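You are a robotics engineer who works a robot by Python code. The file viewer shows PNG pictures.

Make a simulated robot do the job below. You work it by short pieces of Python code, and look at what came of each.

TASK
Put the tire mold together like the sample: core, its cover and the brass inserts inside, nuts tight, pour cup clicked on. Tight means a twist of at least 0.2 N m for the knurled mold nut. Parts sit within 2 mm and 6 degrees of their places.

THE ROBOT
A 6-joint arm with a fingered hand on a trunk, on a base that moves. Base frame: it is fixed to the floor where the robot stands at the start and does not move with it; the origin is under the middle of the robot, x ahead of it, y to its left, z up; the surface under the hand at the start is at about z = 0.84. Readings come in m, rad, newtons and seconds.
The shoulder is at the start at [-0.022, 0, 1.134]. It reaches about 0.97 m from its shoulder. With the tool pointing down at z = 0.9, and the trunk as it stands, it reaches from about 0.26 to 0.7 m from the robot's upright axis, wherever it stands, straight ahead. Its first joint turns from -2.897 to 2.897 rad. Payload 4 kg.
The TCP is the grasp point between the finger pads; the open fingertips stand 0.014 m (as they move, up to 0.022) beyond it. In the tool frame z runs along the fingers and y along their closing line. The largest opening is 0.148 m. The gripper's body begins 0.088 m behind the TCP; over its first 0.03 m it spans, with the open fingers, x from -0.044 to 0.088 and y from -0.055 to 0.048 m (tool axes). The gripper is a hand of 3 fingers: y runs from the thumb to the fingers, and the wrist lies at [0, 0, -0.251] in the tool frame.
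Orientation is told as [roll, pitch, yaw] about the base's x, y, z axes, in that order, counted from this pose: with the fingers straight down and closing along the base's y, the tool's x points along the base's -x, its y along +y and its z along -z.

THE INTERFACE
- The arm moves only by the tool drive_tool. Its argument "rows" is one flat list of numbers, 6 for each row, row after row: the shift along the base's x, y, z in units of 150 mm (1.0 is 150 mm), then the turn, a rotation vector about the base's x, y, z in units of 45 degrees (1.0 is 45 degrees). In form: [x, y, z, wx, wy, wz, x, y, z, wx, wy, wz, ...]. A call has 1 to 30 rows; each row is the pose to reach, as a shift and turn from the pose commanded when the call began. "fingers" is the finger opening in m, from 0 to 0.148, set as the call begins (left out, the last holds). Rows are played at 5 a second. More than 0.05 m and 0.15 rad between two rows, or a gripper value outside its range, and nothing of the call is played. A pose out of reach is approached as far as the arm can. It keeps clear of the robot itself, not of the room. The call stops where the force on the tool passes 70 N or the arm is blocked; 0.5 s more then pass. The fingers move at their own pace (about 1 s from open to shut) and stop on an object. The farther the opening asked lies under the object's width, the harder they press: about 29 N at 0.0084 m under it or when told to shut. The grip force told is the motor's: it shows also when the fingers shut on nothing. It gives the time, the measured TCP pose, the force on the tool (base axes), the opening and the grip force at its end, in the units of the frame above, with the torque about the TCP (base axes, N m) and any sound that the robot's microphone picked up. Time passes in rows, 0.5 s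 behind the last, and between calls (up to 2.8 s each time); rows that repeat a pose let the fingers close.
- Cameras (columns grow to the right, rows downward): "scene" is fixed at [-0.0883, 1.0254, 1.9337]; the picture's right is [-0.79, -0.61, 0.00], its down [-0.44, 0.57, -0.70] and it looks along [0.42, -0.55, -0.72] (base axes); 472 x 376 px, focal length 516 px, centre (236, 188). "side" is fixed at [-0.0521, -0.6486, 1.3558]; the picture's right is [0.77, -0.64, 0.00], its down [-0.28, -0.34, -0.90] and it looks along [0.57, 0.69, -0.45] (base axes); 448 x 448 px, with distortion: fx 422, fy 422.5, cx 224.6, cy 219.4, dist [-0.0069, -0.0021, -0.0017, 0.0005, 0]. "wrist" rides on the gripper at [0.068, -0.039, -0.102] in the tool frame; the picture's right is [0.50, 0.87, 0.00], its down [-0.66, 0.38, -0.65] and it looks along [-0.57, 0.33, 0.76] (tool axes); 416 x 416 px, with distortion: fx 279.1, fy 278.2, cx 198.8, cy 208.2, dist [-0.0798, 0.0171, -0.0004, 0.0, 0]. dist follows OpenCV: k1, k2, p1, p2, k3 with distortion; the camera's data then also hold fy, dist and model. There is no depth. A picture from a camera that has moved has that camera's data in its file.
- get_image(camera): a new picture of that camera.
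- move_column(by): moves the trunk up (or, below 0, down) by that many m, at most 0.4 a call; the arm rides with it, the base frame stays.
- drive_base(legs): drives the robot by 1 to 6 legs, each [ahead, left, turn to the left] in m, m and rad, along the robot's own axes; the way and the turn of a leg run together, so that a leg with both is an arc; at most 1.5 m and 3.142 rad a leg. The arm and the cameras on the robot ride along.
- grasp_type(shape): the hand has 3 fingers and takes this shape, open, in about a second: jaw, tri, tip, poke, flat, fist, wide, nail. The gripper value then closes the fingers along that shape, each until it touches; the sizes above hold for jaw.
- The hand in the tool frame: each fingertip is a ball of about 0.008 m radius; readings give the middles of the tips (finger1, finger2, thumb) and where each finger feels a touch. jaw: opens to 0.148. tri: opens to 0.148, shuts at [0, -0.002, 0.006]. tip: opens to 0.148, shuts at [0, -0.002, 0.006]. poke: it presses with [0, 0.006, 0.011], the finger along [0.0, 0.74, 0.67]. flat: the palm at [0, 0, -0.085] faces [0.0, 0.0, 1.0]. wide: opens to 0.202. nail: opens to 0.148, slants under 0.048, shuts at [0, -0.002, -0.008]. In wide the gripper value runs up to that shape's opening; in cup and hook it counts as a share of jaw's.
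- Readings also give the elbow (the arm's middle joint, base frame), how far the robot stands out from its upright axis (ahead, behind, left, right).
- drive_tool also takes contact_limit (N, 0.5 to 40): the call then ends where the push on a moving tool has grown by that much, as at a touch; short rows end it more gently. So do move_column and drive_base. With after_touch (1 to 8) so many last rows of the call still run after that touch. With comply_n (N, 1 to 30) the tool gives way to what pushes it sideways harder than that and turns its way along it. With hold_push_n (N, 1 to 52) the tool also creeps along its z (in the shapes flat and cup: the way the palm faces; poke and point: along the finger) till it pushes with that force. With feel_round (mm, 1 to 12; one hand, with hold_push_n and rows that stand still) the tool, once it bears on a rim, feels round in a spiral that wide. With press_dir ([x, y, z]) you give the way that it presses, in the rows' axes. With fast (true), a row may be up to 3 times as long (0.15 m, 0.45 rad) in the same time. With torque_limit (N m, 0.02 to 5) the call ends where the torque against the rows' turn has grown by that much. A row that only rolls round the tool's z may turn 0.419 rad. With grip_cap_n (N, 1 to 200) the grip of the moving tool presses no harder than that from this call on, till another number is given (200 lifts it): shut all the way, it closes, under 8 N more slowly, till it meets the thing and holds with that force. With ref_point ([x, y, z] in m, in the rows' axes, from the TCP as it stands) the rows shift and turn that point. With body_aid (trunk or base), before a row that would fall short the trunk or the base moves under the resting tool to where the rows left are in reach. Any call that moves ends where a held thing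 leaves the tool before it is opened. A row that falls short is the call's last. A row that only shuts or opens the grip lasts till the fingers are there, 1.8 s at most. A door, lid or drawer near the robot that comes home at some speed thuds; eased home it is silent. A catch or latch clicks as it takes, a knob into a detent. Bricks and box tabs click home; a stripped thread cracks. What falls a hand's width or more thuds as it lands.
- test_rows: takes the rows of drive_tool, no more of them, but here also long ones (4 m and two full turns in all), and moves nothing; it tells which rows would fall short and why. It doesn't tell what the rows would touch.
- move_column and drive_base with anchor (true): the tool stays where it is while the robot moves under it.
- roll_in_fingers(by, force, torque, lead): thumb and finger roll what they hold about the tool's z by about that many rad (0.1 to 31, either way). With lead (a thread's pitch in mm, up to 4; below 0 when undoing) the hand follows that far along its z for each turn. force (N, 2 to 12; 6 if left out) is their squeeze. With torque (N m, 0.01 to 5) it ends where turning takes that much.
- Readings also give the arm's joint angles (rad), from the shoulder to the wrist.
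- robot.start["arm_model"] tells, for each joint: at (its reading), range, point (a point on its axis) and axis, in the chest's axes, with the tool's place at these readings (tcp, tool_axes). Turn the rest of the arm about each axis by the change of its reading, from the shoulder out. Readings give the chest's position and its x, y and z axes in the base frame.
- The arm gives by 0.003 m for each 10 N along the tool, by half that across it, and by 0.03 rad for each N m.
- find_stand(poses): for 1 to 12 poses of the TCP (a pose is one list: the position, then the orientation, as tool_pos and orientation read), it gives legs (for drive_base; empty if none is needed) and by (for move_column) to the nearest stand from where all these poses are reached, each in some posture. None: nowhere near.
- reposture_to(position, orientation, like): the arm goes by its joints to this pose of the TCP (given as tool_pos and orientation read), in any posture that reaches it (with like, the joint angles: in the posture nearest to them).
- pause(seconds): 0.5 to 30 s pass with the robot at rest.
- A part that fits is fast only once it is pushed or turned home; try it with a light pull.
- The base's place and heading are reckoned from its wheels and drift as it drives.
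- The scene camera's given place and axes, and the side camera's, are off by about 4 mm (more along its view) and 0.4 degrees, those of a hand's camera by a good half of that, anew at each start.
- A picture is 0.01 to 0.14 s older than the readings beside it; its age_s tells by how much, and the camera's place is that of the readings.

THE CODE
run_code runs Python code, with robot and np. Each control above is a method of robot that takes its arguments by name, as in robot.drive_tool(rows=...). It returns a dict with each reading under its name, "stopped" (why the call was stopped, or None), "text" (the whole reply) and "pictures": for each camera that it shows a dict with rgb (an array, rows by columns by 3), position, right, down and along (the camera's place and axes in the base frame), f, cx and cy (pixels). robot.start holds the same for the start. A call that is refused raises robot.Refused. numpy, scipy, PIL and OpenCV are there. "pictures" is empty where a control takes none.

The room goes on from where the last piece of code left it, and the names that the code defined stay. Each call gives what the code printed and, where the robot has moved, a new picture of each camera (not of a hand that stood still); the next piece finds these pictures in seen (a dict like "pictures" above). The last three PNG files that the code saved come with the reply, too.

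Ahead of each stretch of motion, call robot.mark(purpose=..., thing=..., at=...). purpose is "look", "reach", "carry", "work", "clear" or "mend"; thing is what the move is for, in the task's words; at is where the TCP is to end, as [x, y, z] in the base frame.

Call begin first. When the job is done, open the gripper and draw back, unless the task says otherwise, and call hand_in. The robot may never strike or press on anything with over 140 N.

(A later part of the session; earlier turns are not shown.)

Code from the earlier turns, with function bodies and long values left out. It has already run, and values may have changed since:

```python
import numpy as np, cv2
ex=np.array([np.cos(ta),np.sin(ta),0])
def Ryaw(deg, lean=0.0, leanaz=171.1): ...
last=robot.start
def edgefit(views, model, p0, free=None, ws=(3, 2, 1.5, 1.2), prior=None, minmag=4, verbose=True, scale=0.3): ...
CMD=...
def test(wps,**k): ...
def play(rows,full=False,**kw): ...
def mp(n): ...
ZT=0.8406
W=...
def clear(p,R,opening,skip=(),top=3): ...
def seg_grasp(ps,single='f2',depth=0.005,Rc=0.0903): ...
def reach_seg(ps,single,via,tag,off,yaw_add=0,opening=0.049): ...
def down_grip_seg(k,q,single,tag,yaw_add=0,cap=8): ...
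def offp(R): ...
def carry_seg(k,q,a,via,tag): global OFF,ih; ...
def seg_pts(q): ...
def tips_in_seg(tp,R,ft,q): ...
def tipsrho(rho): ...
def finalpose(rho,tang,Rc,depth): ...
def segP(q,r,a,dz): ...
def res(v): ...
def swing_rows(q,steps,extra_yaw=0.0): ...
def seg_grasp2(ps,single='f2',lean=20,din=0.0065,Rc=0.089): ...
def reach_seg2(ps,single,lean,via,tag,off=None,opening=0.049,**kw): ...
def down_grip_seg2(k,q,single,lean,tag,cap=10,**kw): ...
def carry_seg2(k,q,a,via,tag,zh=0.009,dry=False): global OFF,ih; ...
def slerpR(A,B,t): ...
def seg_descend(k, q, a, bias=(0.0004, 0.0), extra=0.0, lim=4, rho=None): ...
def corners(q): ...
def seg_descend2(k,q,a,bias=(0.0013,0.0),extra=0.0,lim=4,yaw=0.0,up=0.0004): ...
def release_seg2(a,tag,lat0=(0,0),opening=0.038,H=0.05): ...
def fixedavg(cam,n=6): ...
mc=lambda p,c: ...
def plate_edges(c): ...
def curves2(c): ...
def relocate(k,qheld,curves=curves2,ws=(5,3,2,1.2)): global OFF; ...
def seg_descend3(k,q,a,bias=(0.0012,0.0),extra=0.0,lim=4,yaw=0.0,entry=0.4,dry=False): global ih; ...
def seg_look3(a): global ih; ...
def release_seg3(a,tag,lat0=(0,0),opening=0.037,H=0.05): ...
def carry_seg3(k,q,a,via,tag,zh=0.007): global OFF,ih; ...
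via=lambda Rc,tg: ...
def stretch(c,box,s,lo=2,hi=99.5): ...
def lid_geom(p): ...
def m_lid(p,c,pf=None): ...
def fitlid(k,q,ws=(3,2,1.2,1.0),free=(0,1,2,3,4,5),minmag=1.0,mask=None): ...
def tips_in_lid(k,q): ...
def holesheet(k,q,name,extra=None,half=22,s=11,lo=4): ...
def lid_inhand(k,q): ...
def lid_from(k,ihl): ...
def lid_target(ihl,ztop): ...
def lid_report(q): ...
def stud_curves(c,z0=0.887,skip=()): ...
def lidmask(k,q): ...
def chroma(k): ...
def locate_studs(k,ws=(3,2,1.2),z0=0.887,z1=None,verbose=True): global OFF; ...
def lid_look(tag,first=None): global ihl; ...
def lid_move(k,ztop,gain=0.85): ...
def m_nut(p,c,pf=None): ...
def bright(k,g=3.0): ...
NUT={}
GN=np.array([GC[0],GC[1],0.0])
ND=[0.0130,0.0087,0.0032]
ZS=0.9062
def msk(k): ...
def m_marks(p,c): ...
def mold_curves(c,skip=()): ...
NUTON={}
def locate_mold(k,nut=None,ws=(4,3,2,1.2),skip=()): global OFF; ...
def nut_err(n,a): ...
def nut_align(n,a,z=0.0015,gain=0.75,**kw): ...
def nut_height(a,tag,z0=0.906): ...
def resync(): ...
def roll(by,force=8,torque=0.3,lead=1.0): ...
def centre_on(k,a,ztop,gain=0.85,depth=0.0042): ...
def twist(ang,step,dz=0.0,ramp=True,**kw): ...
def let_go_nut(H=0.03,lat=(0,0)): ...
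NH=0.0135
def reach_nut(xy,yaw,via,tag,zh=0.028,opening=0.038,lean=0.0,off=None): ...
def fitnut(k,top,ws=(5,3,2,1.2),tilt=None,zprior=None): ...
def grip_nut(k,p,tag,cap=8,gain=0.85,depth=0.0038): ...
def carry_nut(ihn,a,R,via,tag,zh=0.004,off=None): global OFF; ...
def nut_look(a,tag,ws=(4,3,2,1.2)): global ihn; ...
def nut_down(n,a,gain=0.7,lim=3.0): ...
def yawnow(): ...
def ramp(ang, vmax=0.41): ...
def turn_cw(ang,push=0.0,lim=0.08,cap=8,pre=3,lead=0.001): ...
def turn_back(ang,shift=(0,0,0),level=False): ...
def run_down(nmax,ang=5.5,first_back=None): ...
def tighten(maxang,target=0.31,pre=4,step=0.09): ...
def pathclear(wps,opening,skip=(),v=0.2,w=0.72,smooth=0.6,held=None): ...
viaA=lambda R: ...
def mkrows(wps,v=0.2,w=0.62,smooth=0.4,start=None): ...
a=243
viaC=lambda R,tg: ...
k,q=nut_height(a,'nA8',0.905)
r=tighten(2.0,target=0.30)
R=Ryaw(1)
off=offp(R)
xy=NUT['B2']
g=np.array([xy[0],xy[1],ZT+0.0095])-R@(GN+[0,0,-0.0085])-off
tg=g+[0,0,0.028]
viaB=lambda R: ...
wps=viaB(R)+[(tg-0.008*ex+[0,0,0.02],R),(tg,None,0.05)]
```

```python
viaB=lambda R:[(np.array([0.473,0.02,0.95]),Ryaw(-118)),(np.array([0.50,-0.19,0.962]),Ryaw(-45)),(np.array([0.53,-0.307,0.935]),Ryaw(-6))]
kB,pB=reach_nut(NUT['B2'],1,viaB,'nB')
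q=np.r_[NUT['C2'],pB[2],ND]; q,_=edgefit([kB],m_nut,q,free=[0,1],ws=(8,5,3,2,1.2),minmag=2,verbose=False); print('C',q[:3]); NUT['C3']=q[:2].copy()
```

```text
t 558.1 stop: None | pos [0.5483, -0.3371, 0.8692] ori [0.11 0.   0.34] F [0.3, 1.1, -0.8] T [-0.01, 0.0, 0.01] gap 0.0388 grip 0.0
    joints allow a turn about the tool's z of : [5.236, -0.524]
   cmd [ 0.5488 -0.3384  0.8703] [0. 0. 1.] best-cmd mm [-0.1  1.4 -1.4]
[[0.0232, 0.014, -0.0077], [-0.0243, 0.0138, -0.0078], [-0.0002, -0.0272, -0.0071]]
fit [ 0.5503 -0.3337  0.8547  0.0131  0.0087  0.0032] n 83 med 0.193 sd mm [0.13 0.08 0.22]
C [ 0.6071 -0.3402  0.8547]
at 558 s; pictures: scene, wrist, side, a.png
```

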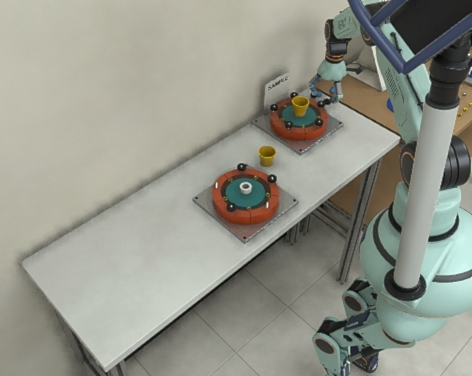

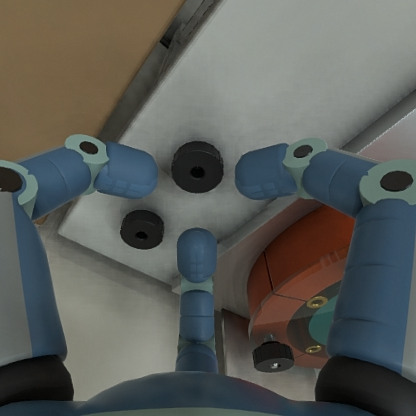

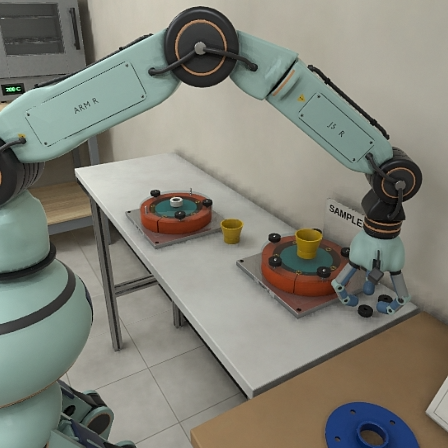

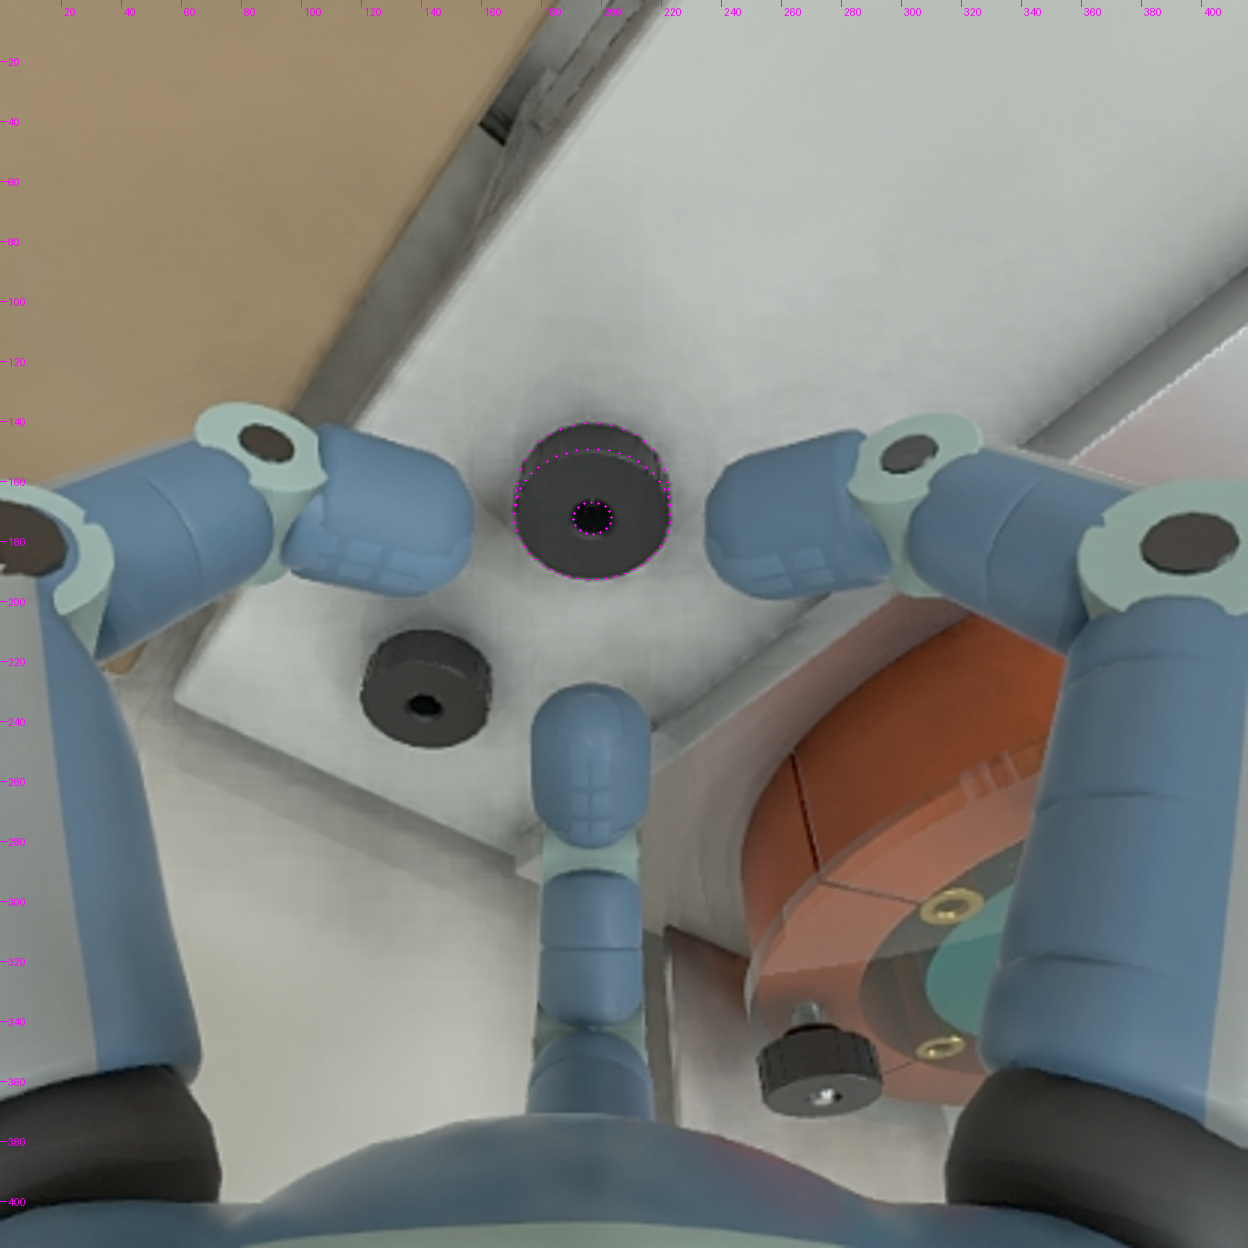

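```python
k2,q,ihn=grip_nut(kB,pB,'nBg')
W.pop('nutB',None)
a=27; R=Ryaw(85)
viaC=lambda R,tg:[(np.array([0.535,-0.325,0.905]),Ryaw(1)),(np.array([0.505,-0.24,0.955]),Ryaw(8)),(np.array([0.505,-0.1,0.96]),Ryaw(28)),(np.array([0.545,0.13,0.945]),Ryaw(66)),(tg+[-0.006,-0.03,0.024],Ryaw(82))]
s=mp('st%d'%a); off=offp(R); tp=np.array([s[0],s[1],ZS+0.004+NH])-R@ihn; tg=tp-off
wps=[(CMD[0]+[0,0,0.012],None,0.05)]+viaC(R,tg)+[(tg+[0,0,0.014],R),(tg,None,0.03)]
pathclear(wps,0.0233,held=ihn+[0,0,0.007]); print(test(wps,smooth=0.6,w=0.72))
for y in range(0,360,30): print(y,clear(np.r_[s[:2],0.891+0.0145],Ryaw(y),0.035,skip=('st27','lid')))
```

```text
shift [ -0.8   0.3 -27.2]
t 559.6 stop: None | pos [0.5483, -0.3372, 0.8422] ori [0.11 0.   0.34] F [0.0, -1.0, -0.2] T [-0.01, 0.05, 0.01] gap 0.0388 grip 0.1
    joints allow a turn about the tool's z of : [5.236, -0.524]
   cmd [ 0.548  -0.3381  0.8431] [0. 0. 1.] best-cmd mm [ 0.1  0.9 -0.6]
t 561.0 stop: None | pos [0.5483, -0.3372, 0.8423] ori [0.   0.   0.34] F [-0.4, 0.3, 0.4] T [0.0, 0.01, -0.01] gap 0.0242 grip 8.2
    mean force : [-0.04, 0.05, 0.08]
    touch : [[0.0112, 0.0048, -0.0091], [-0.0097, 0.0062, -0.0098], [-0.0003, -0.0134, -0.0101]]
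    joints allow a turn about the tool's z of : [5.236, -0.524]
   cmd [ 0.548  -0.3381  0.8431] [0. 0. 1.] best-cmd mm [ 0.3  0.7 -0.6]
[[0.0159, 0.0073, -0.0094], [-0.0161, 0.009, -0.0088], [0.0008, -0.0191, -0.0082]]
   nut top [ 0.5502 -0.3344  0.8562] in tool [ -1.02  -0.04 -13.76] tips centre [-0.9 -1.3 -8.8] | free tilt [0.3 1. ] [-0.1 -0.1  0.2]
[ 0.55  -0.334  0.845] 1 [(-9.7, 'table', 'f1'), (13.5, 'nutC', 'f2')] (44.1, 'nutC')
[ 0.549 -0.333  0.853] 1 [(-1.5, 'table', 'f1'), (17.0, 'nutC', 'f2')] (45.7, 'nutC')
[ 0.545 -0.327  0.872] 1 [(17.6, 'table', 'f1'), (21.5, 'sample', 'f2')] (56.0, 'nutC')
[ 0.537 -0.313  0.897] 2 [(11.5, 'sample', 'f2'), (42.2, 'table', 'f1')] (44.0, 'sample')
[ 0.526 -0.288  0.922] 4 [(6.1, 'sample', 'f2'), (54.8, 'sampcup', 'f2')] (33.5, 'sample')
[ 0.516 -0.256  0.94 ] 7 [(21.0, 'sample', 'f2'), (31.1, 'sampcup', 'f2')] (41.8, 'sample')
[ 0.51  -0.22   0.951] 11 [(16.4, 'sampcup', 'f2'), (32.2, 'sample', 'f1')] (51.9, 'sampcup')
[ 0.507 -0.182  0.957] 16 [(16.7, 'sampcup', 'f2'), (37.8, 'sample', 'f1')] (43.3, 'sampcup')
[ 0.507 -0.143  0.958] 21 [(23.7, 'sampcup', 'th'), (39.2, 'sample', 'f1')] (50.0, 'sampcup')
[ 0.509 -0.103  0.959] 27 [(35.0, 'sampcup', 'th'), (39.5, 'sample', 'th')] (60.3, 'sample')
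[ 0.513 -0.064  0.958] 33 [(38.9, 'sample', 'th'), (58.6, 'sampcup', 'th')] (64.4, 'sample')
[ 0.519 -0.025  0.955] 40 [(51.8, 'sample', 'th'), (59.3, 'cup', 'f2')] (82.3, 'sample')
[0.526 0.014 0.953] 46 [(51.9, 'cup', 'f2'), (78.2, 'sample', 'th')] (72.9, 'cup')
[0.533 0.053 0.95 ] 53 [(49.3, 'cup', 'th'), (63.9, 'lid', 'f2')] (70.1, 'cup')
[0.54  0.092 0.948] 59 [(40.0, 'nut315', 'f2'), (44.4, 'lid', 'f2')] (70.0, 'nut315')
[0.547 0.131 0.944] 66 [(24.5, 'nut315', 'f2'), (25.2, 'st315', 'f2')] (46.6, 'nut315')
[0.554 0.169 0.941] 73 [(20.7, 'nut315', 'f1'), (23.0, 'st315', 'f1')] (41.4, 'nut315')
[0.561 0.207 0.934] 79 [(25.4, 'nut315', 'f1'), (26.7, 'st27', 'f2')] (50.2, 'lid')
[0.567 0.233 0.927] 83 [(9.4, 'st27', 'f2'), (22.5, 'lid', 'f1')] (31.0, 'st27')
[0.57  0.248 0.92 ] 85 [(8.6, 'st27', 'f2'), (15.1, 'lid', 'f1')] (20.3, 'st27')
[0.57  0.251 0.915] 85 [(8.1, 'st27', 'th'), (9.7, 'lid', 'f1')] (15.0, 'st27')
[0.57  0.251 0.912] 85 [(6.7, 'lid', 'f1'), (7.9, 'st27', 'th')] (12.0, 'st27')
[0.57  0.251 0.911] 85 [(5.6, 'lid', 'f1'), (7.9, 'st27', 'th')] (10.9, 'st27')
23
every row is in reach

0 [(6.6, 'sg27', 'f1'), (15.1, 'in63', 'f1'), (15.9, 'core', 'f1')]
30 [(6.6, 'sg27', 'th'), (9.7, 'core', 'f1'), (17.7, 'in63', 'f1')]
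60 [(6.9, 'sg27', 'f2'), (8.7, 'core', 'f1'), (19.5, 'collar', 'f1')]
90 [(6.6, 'sg27', 'f2'), (10.3, 'core', 'f1'), (16.3, 'in351', 'f1')]
120 [(6.6, 'sg27', 'f1'), (15.1, 'in63', 'f2'), (15.9, 'core', 'f2')]
150 [(6.6, 'sg27', 'f1'), (9.7, 'core', 'f2'), (17.7, 'in63', 'f2')]
180 [(6.9, 'sg27', 'th'), (8.7, 'core', 'f2'), (19.5, 'collar', 'f2')]
210 [(6.6, 'sg27', 'th'), (10.3, 'core', 'f2'), (16.3, 'in351', 'f2')]
240 [(6.6, 'sg27', 'f2'), (15.1, 'in63', 'th'), (15.9, 'core', 'th')]
270 [(6.6, 'sg27', 'f2'), (9.7, 'core', 'th'), (17.7, 'in63', 'th')]
300 [(6.9, 'sg27', 'f1'), (8.7, 'core', 'th'), (19.5, 'collar', 'th')]
330 [(6.6, 'sg27', 'f1'), (10.3, 'core', 'th'), (16.3, 'in351', 'th')]
at 561 s; pictures: scene, wrist, side, a.png
```

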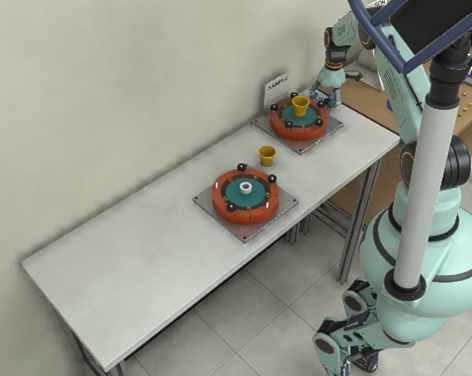

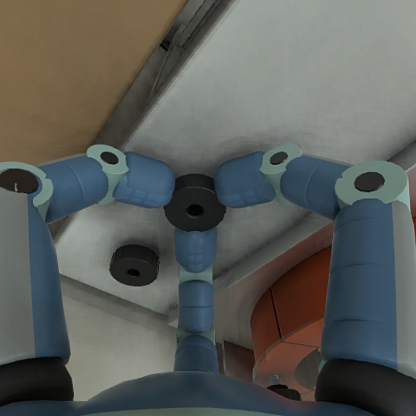

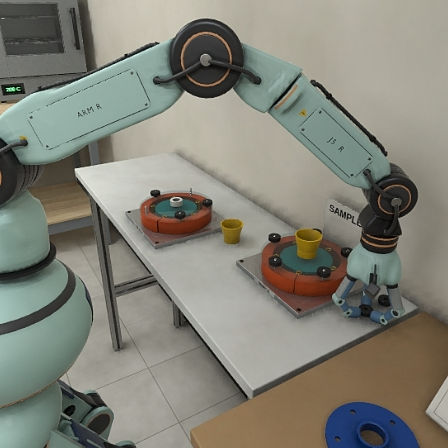

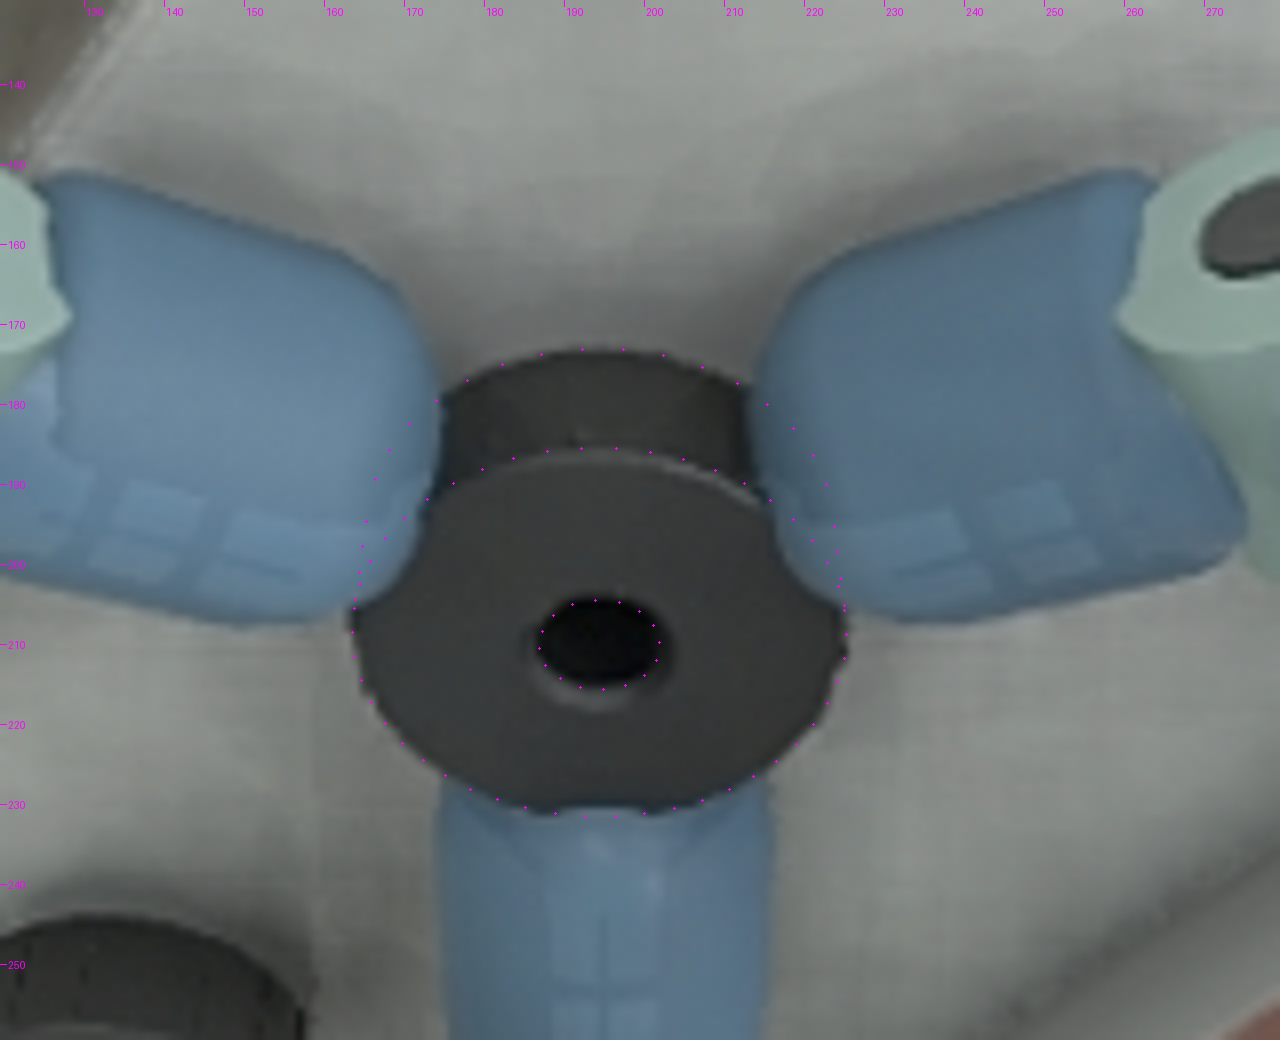

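```python
viaC=lambda R,tg:[(np.array([0.535,-0.328,0.912]),Ryaw(1)),(np.array([0.503,-0.245,0.958]),Ryaw(8)),(np.array([0.505,-0.1,0.96]),Ryaw(28)),(np.array([0.545,0.13,0.945]),Ryaw(66)),(tg+[-0.006,-0.03,0.024],Ryaw(82))]
carry_nut(ihn,a,R,viaC,'',off=np.array([0.0035,0.0022,-0.001]),zh=0.0035)
k,n=nut_look(a,'nB1',ws=(6,4,2,1.2))
```

```text
24 every row is in reach

t 566.0 stop: None | pos [0.5665, 0.2483, 0.911] ori [-0.23 -0.17 84.28] F [0.1, -0.2, -0.2] T [0.02, -0.01, -0.01] gap 0.0243 grip 7.8
    touch : [[0.0107, 0.0056, -0.0097], [-0.0118, 0.0043, -0.0095], [0.0001, -0.0133, -0.0096]]
    joints allow a turn about the tool's z of : [5.585, -0.349]
   cmd [0.5673 0.2476 0.9104] [ 0.  0. 85.] best-cmd mm [-0.3  0.9  0.4]
[[0.016, 0.0076, -0.0097], [-0.0174, 0.0062, -0.0084], [-0.0004, -0.0207, -0.0094]]
locate [ 0.6   0.52  0.38  0.54 -0.03 -1.05] n 240
   tool in map [0.5711 0.251  0.9101] [-0.2  -0.13 84.5 ] OFF [ 3.9  3.4 -0.3]
   nut top [0.572  0.2524 0.924 ] in tool [ -1.55  -0.73 -13.82] tips centre [-2.5 -4.  -9.2] | free tilt [-2.9  0.9] [ 0.3 -0.3  0.5]
   nut-stud [1.07 1.6  4.25]
at 566 s; pictures: scene, wrist, side, a.png
```

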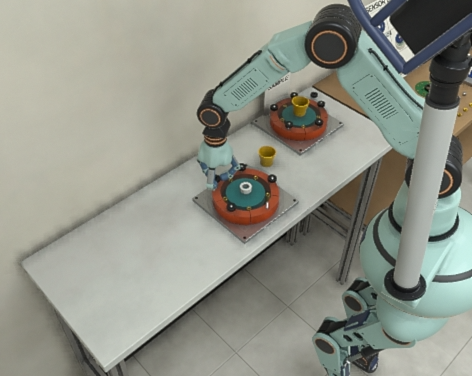

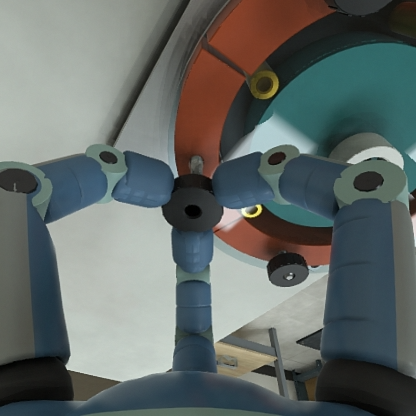

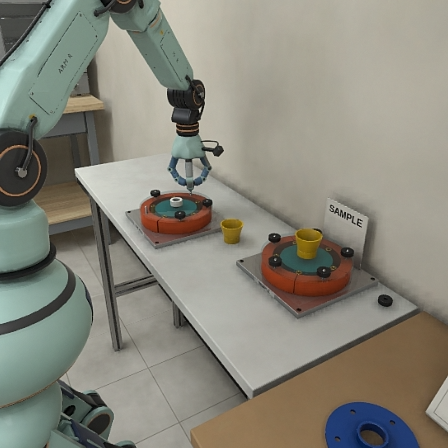

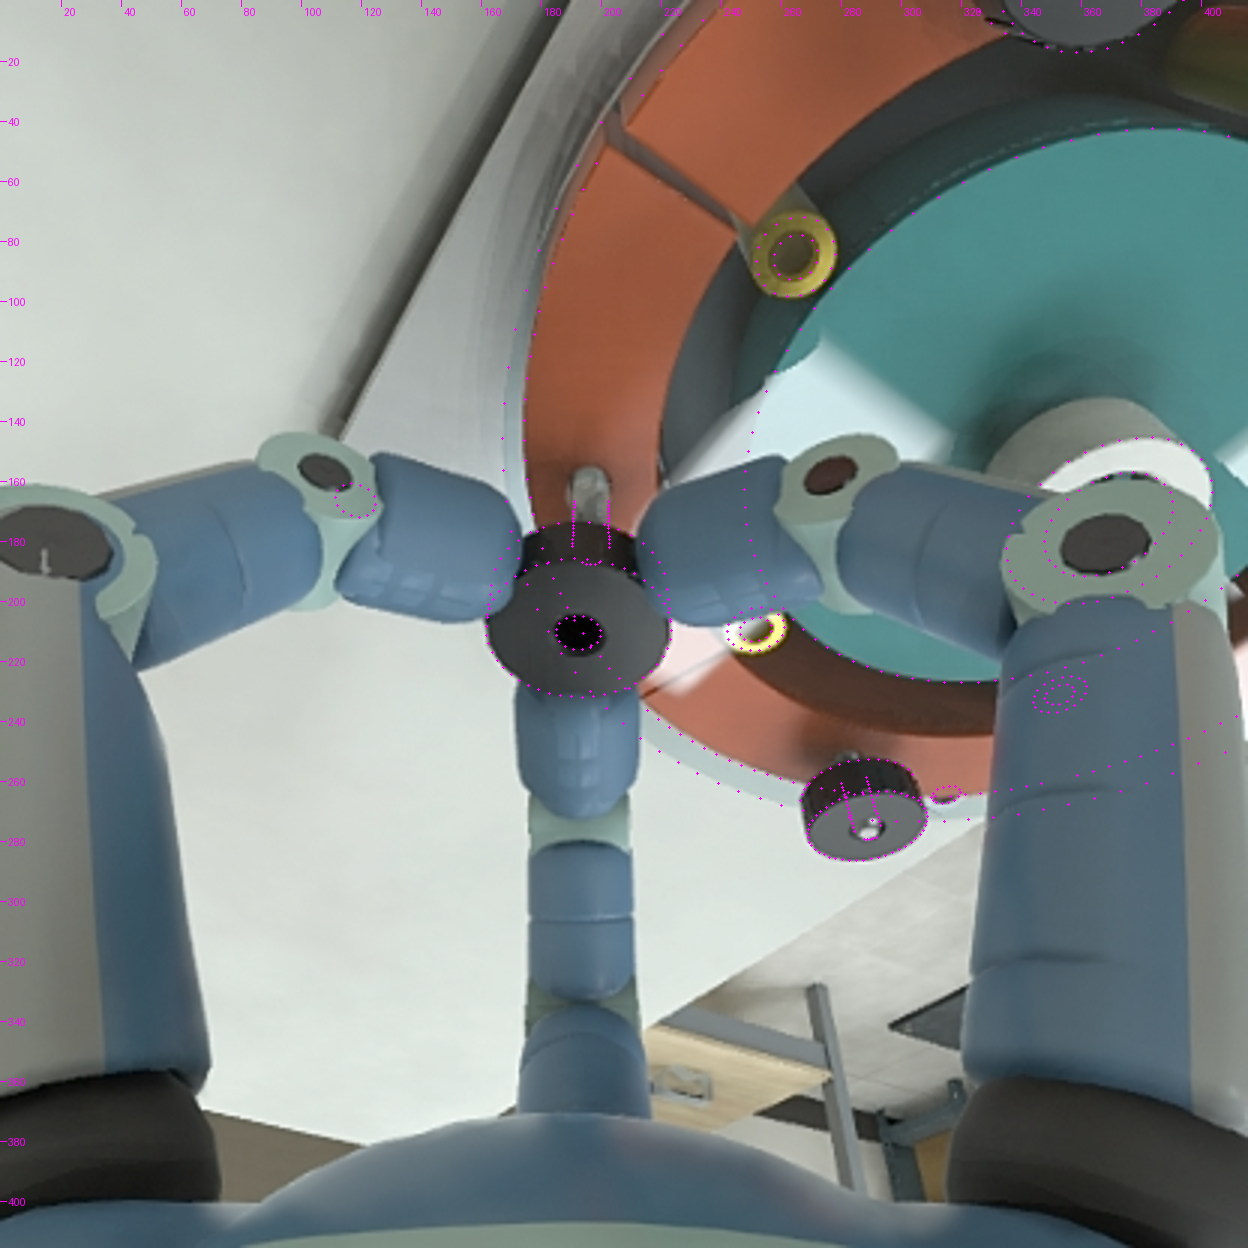

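```python
bias=np.array([0.0005,-0.0007,0]); nb=n.copy(); nb[:3]-=bias
nut_align(nb,a,z=0.0015,gain=0.85)
k,n=nut_look(a,'nB2')
```

```text
t 566.9 stop: None | pos [0.5665, 0.2471, 0.9082] ori [-0.23 -0.17 84.28] F [0.0, 0.4, -0.1] T [0.01, 0.03, -0.02] gap 0.0243 grip 8.6
    touch : [[0.0105, 0.0043, -0.0106], [-0.0124, 0.0051, -0.0092], [-0.0004, -0.0146, -0.0085]]
    joints allow a turn about the tool's z of : [5.585, -0.349]
   cmd [0.5668 0.2457 0.9077] [ 0.  0. 85.] best-cmd mm [-0.3  1.6  0.9]
locate [-1.03  0.36  0.18  0.51 -0.27  0.31] n 231
   tool in map [0.5696 0.2494 0.9076] [-0.24 -0.24 84.58] OFF [ 2.8  3.7 -0.1]
   nut top [0.5705 0.2507 0.9215] in tool [ -1.45  -0.8  -13.95] tips centre [-2.5 -4.  -9.2] | free tilt [-2.7  0.9] [ 0.2 -0.2  0.5]
   nut-stud [-0.4  -0.12  1.81]
at 567 s; pictures: scene, wrist, side, a.png
```

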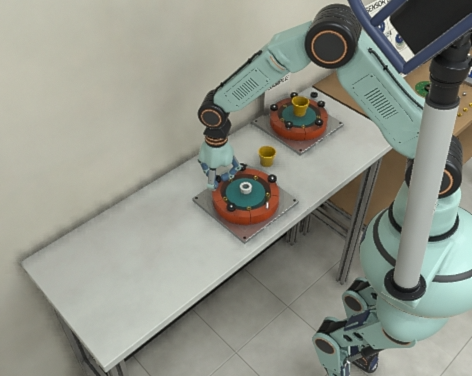

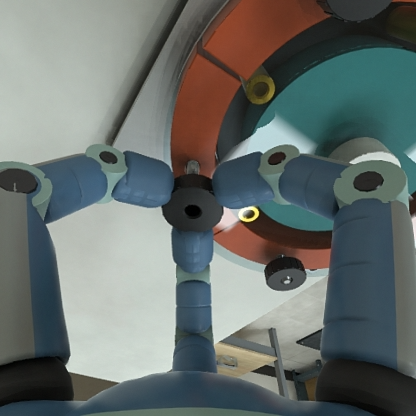

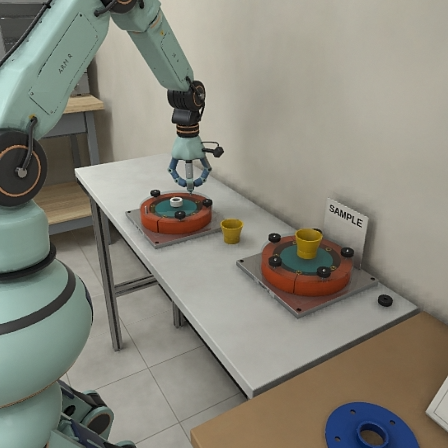

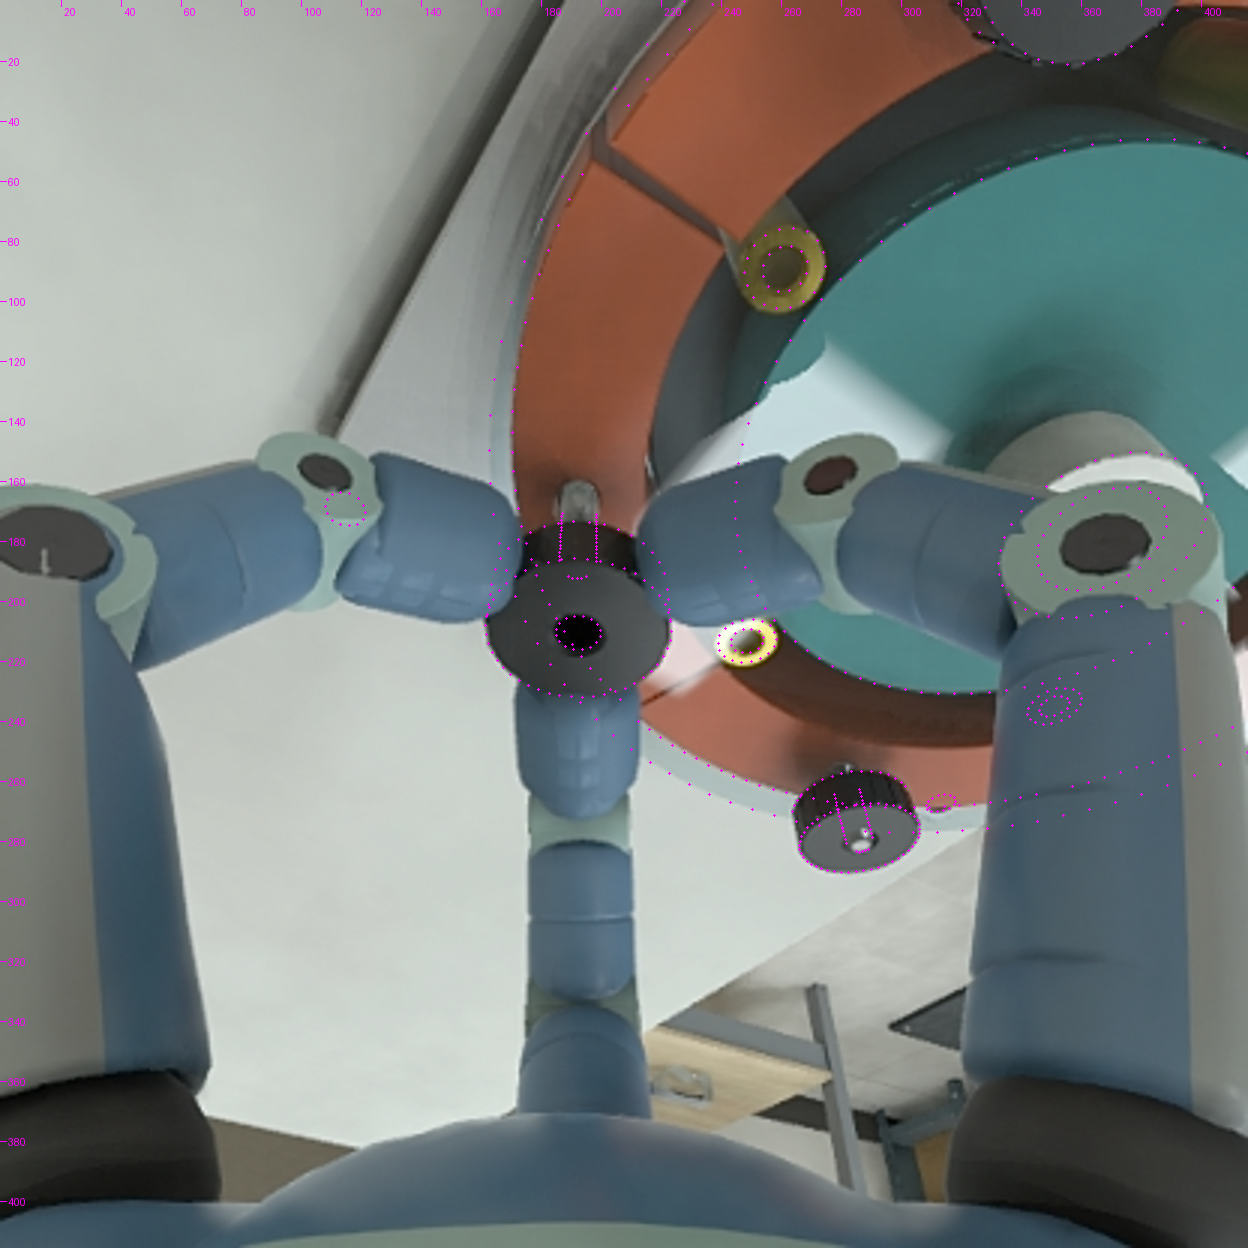

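```python
nb=n.copy(); nb[:3]-=bias
nut_down(nb,a,gain=0.8,lim=3.5)
k,n=nut_look(a,'nB3')
```

```text
t 568.5 stop: stopped in row 5: the force on the tool changed by as much as was asked; the commanded pose now lies on the row's line, as far along as the tool got | pos [0.5664, 0.246, 0.9002] ori [-0.23 -0.17 84.28] F [-1.6, 2.3, -1.8] T [-0.02, -0.05, 0.01] gap 0.0239 grip 7.7
    touch : [[0.0106, 0.0032, -0.0092], [-0.0122, 0.0055, -0.0092], [-0.0003, -0.0141, -0.0098]]
    joints allow a turn about the tool's z of : [5.585, -0.349]
    stopped in row 5 : the force on the tool changed by as much as was asked; the commanded pose now lies on the row's line, as far along as the tool got
   cmd [0.5675 0.2452 0.8997] [ 0.  0. 85.] best-cmd mm [-0.8  0.7 -0. ]
[[0.016, 0.0077, -0.009], [-0.0171, 0.0081, -0.0099], [0.0001, -0.0193, -0.01]]
locate [ 0.2  -0.08 -0.9   0.07 -0.43 -0.55] n 223
   tool in map [0.5705 0.2489 0.8986] [-0.22 -0.13 84.55] OFF [ 3.   3.7 -1. ]
   nut top [0.5714 0.2502 0.9128] in tool [ -1.43  -0.79 -14.14] tips centre [-2.  -1.8 -9.6] | free tilt [-1.5 -0.8] [ 0.1 -0.2  0.3]
   nut-stud [ 0.52 -0.66 -6.92]
at 568 s; pictures: scene, wrist, side, a.png
```

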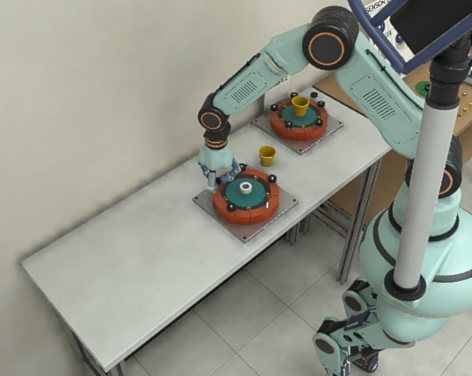

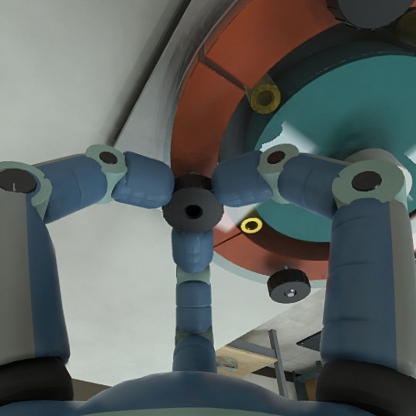

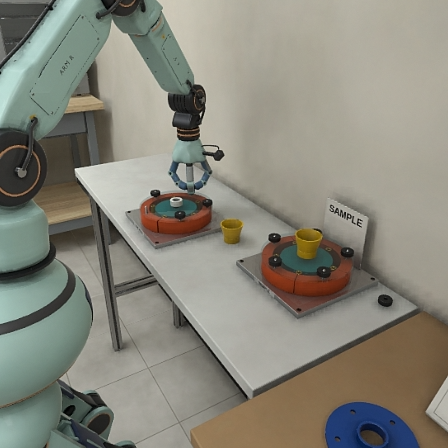

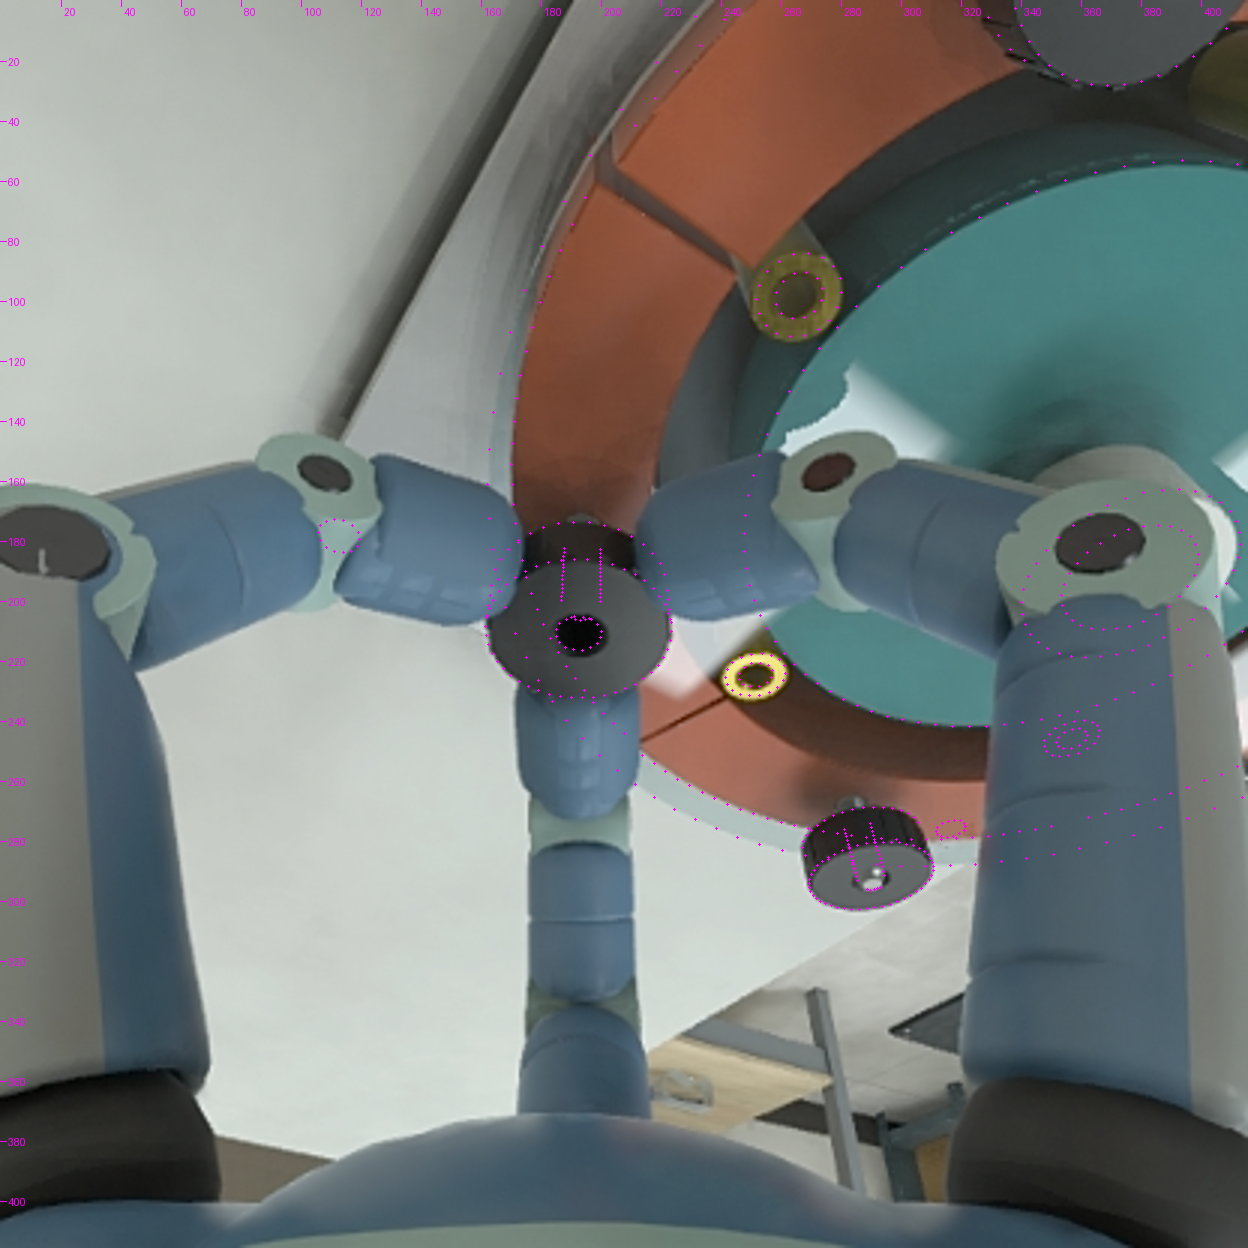

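```python
zs=np.array([0.001,0.0022,0.003,0.0038,0.0046])
rows=np.array([np.r_[-0.0005,0.0007,-z,0,0,0]/0.15 for z in zs]); play(rows,contact_limit=5); print(last['fingertips'])
k,n=nut_look(a,'nB4')
```

```text
t 569.9 stop: None | pos [0.5658, 0.2452, 0.8975] ori [-0.23 -0.06 84.28] F [-0.3, 1.2, 0.8] T [-0.03, -0.01, -0.03] gap 0.0243 grip 7.7
    touch : [[0.0096, 0.004, -0.0092], [-0.0128, 0.0047, -0.0087], [-0.0001, -0.0132, -0.0101]]
    joints allow a turn about the tool's z of : [5.585, -0.349]
   cmd [0.567  0.2459 0.8951] [ 0.  0. 85.] best-cmd mm [-0.2 -0.4  2.3]
[[0.015, 0.0068, -0.0097], [-0.0165, 0.0063, -0.0087], [0.0001, -0.0193, -0.01]]
locate [-0.03 -0.76  1.4   0.13 -0.47  0.81] n 222
   tool in map [0.57   0.2488 0.8954] [-0.28 -0.16 84.6 ] OFF [3.  2.9 0.4]
   nut top [0.5711 0.2506 0.9098] in tool [ -1.92  -0.95 -14.36] tips centre [-2.2 -3.6 -9.5] | free tilt [-2.4 -0.3] [ 0.2 -0.3  0.5]
   nut-stud [ 0.18 -0.25 -9.89]
at 570 s; pictures: scene, wrist, side, a.png
```

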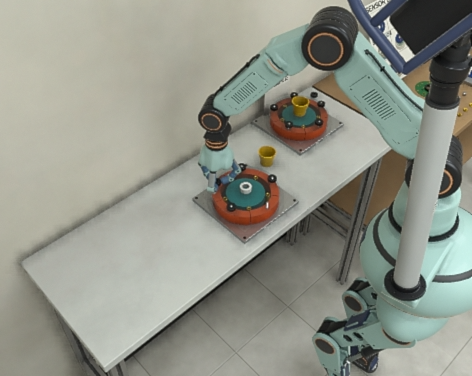

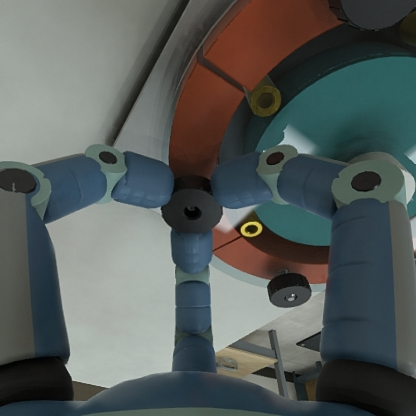

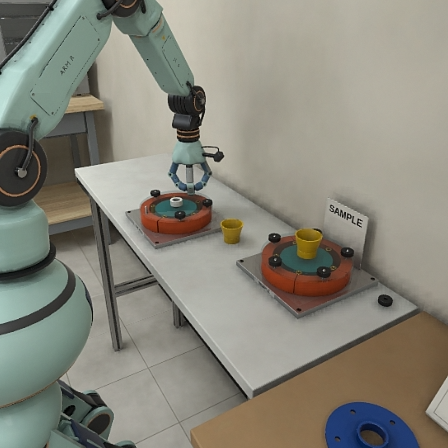

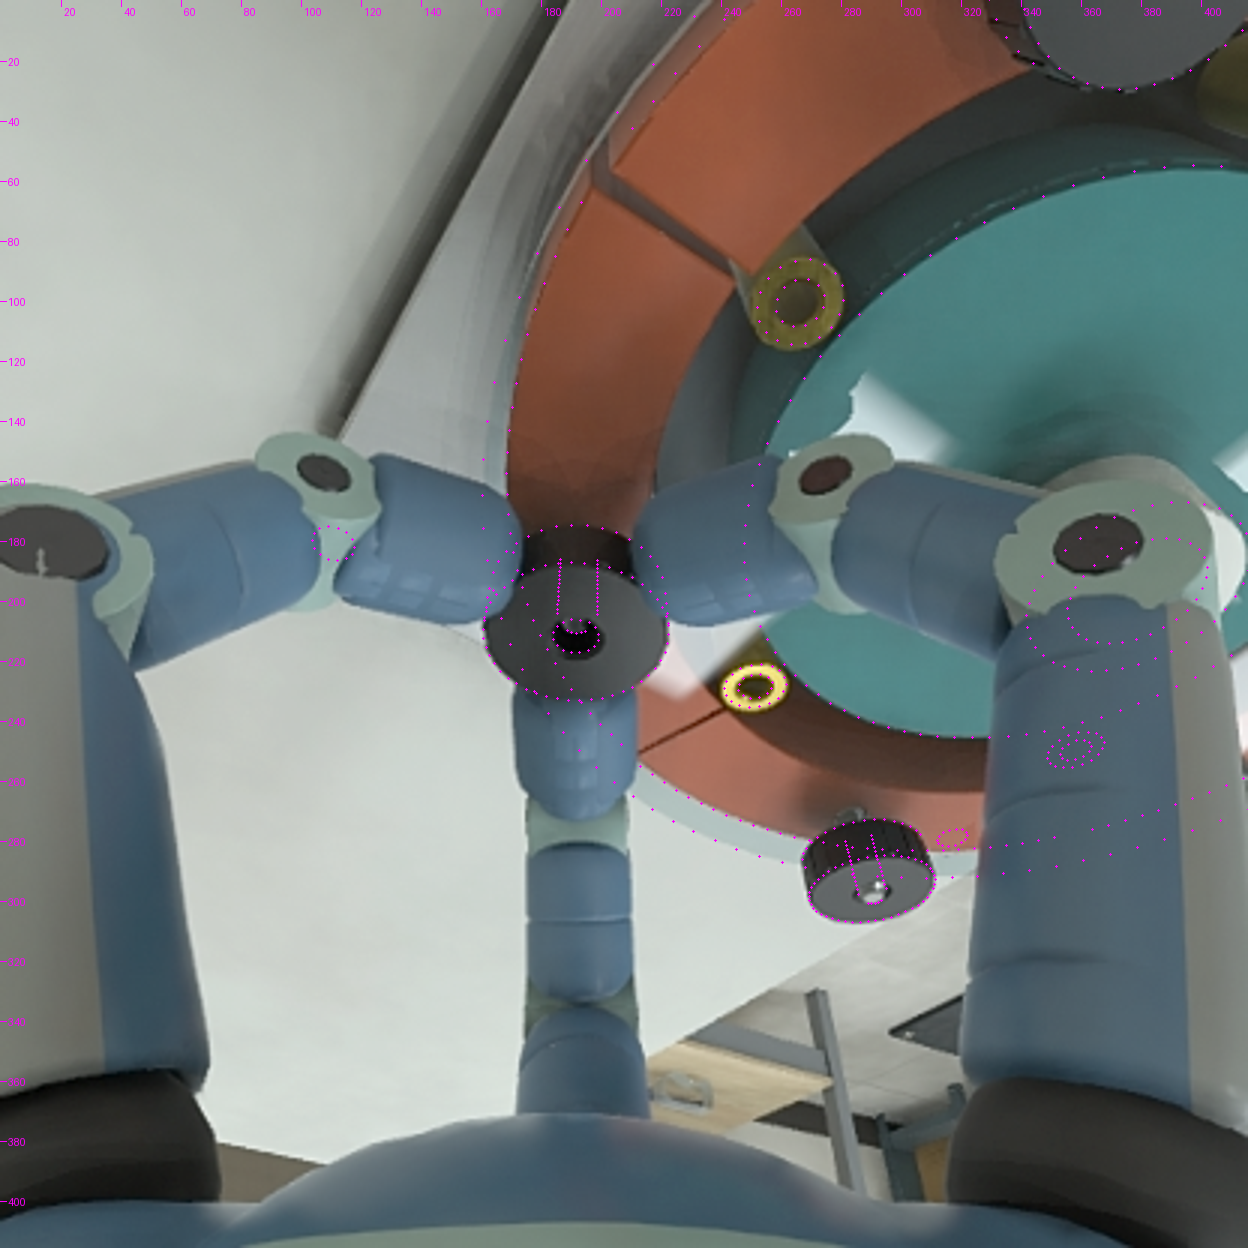

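```python
robot.mark(purpose='work',thing='knurled mold nut',at=list(CMD[0]-[0,0,0.0045]))
r=turn_cw(5.5,push=0.0008)
k,q=nut_height(a,'nB5',0.908)
```

```text
t 574.0 stop: None | pos [0.5666, 0.2466, 0.8934] ori [ -0.11   0.   128.97] F [1.1, 2.9, 2.2] T [0.0, 0.01, 0.03] gap 0.0245 grip 8.1
    touch : [[0.0095, 0.0038, -0.0096], [-0.0123, 0.0043, -0.0105], [-0.0005, -0.0155, -0.01]]
    joints allow a turn about the tool's z of : [0.175, -5.76]
   turned 315.3 [[0.0161, 0.0075, -0.0094], [-0.0169, 0.0063, -0.0101], [0.0001, -0.0193, -0.01]]
locate [ 0.91  0.   -0.68  0.93 -0.24  1.47] n 258
   tool in map [0.5709 0.2488 0.8931] [ -0.21  -0.04 129.28] OFF [ 3.9  2.9 -0.3]
   nut top [0.5714 0.2506 0.9083] in tool [ -1.1   -1.57 -15.16] tips centre [-1.8 -3.1 -9.8] | free tilt [-1.3 -3.7] [ 0.5 -0.3  0.9]
   top on axis 0.9077 nut-stud [  0.52  -0.23 -11.45]
at 574 s; pictures: scene, wrist, side, a.png, b.png
```

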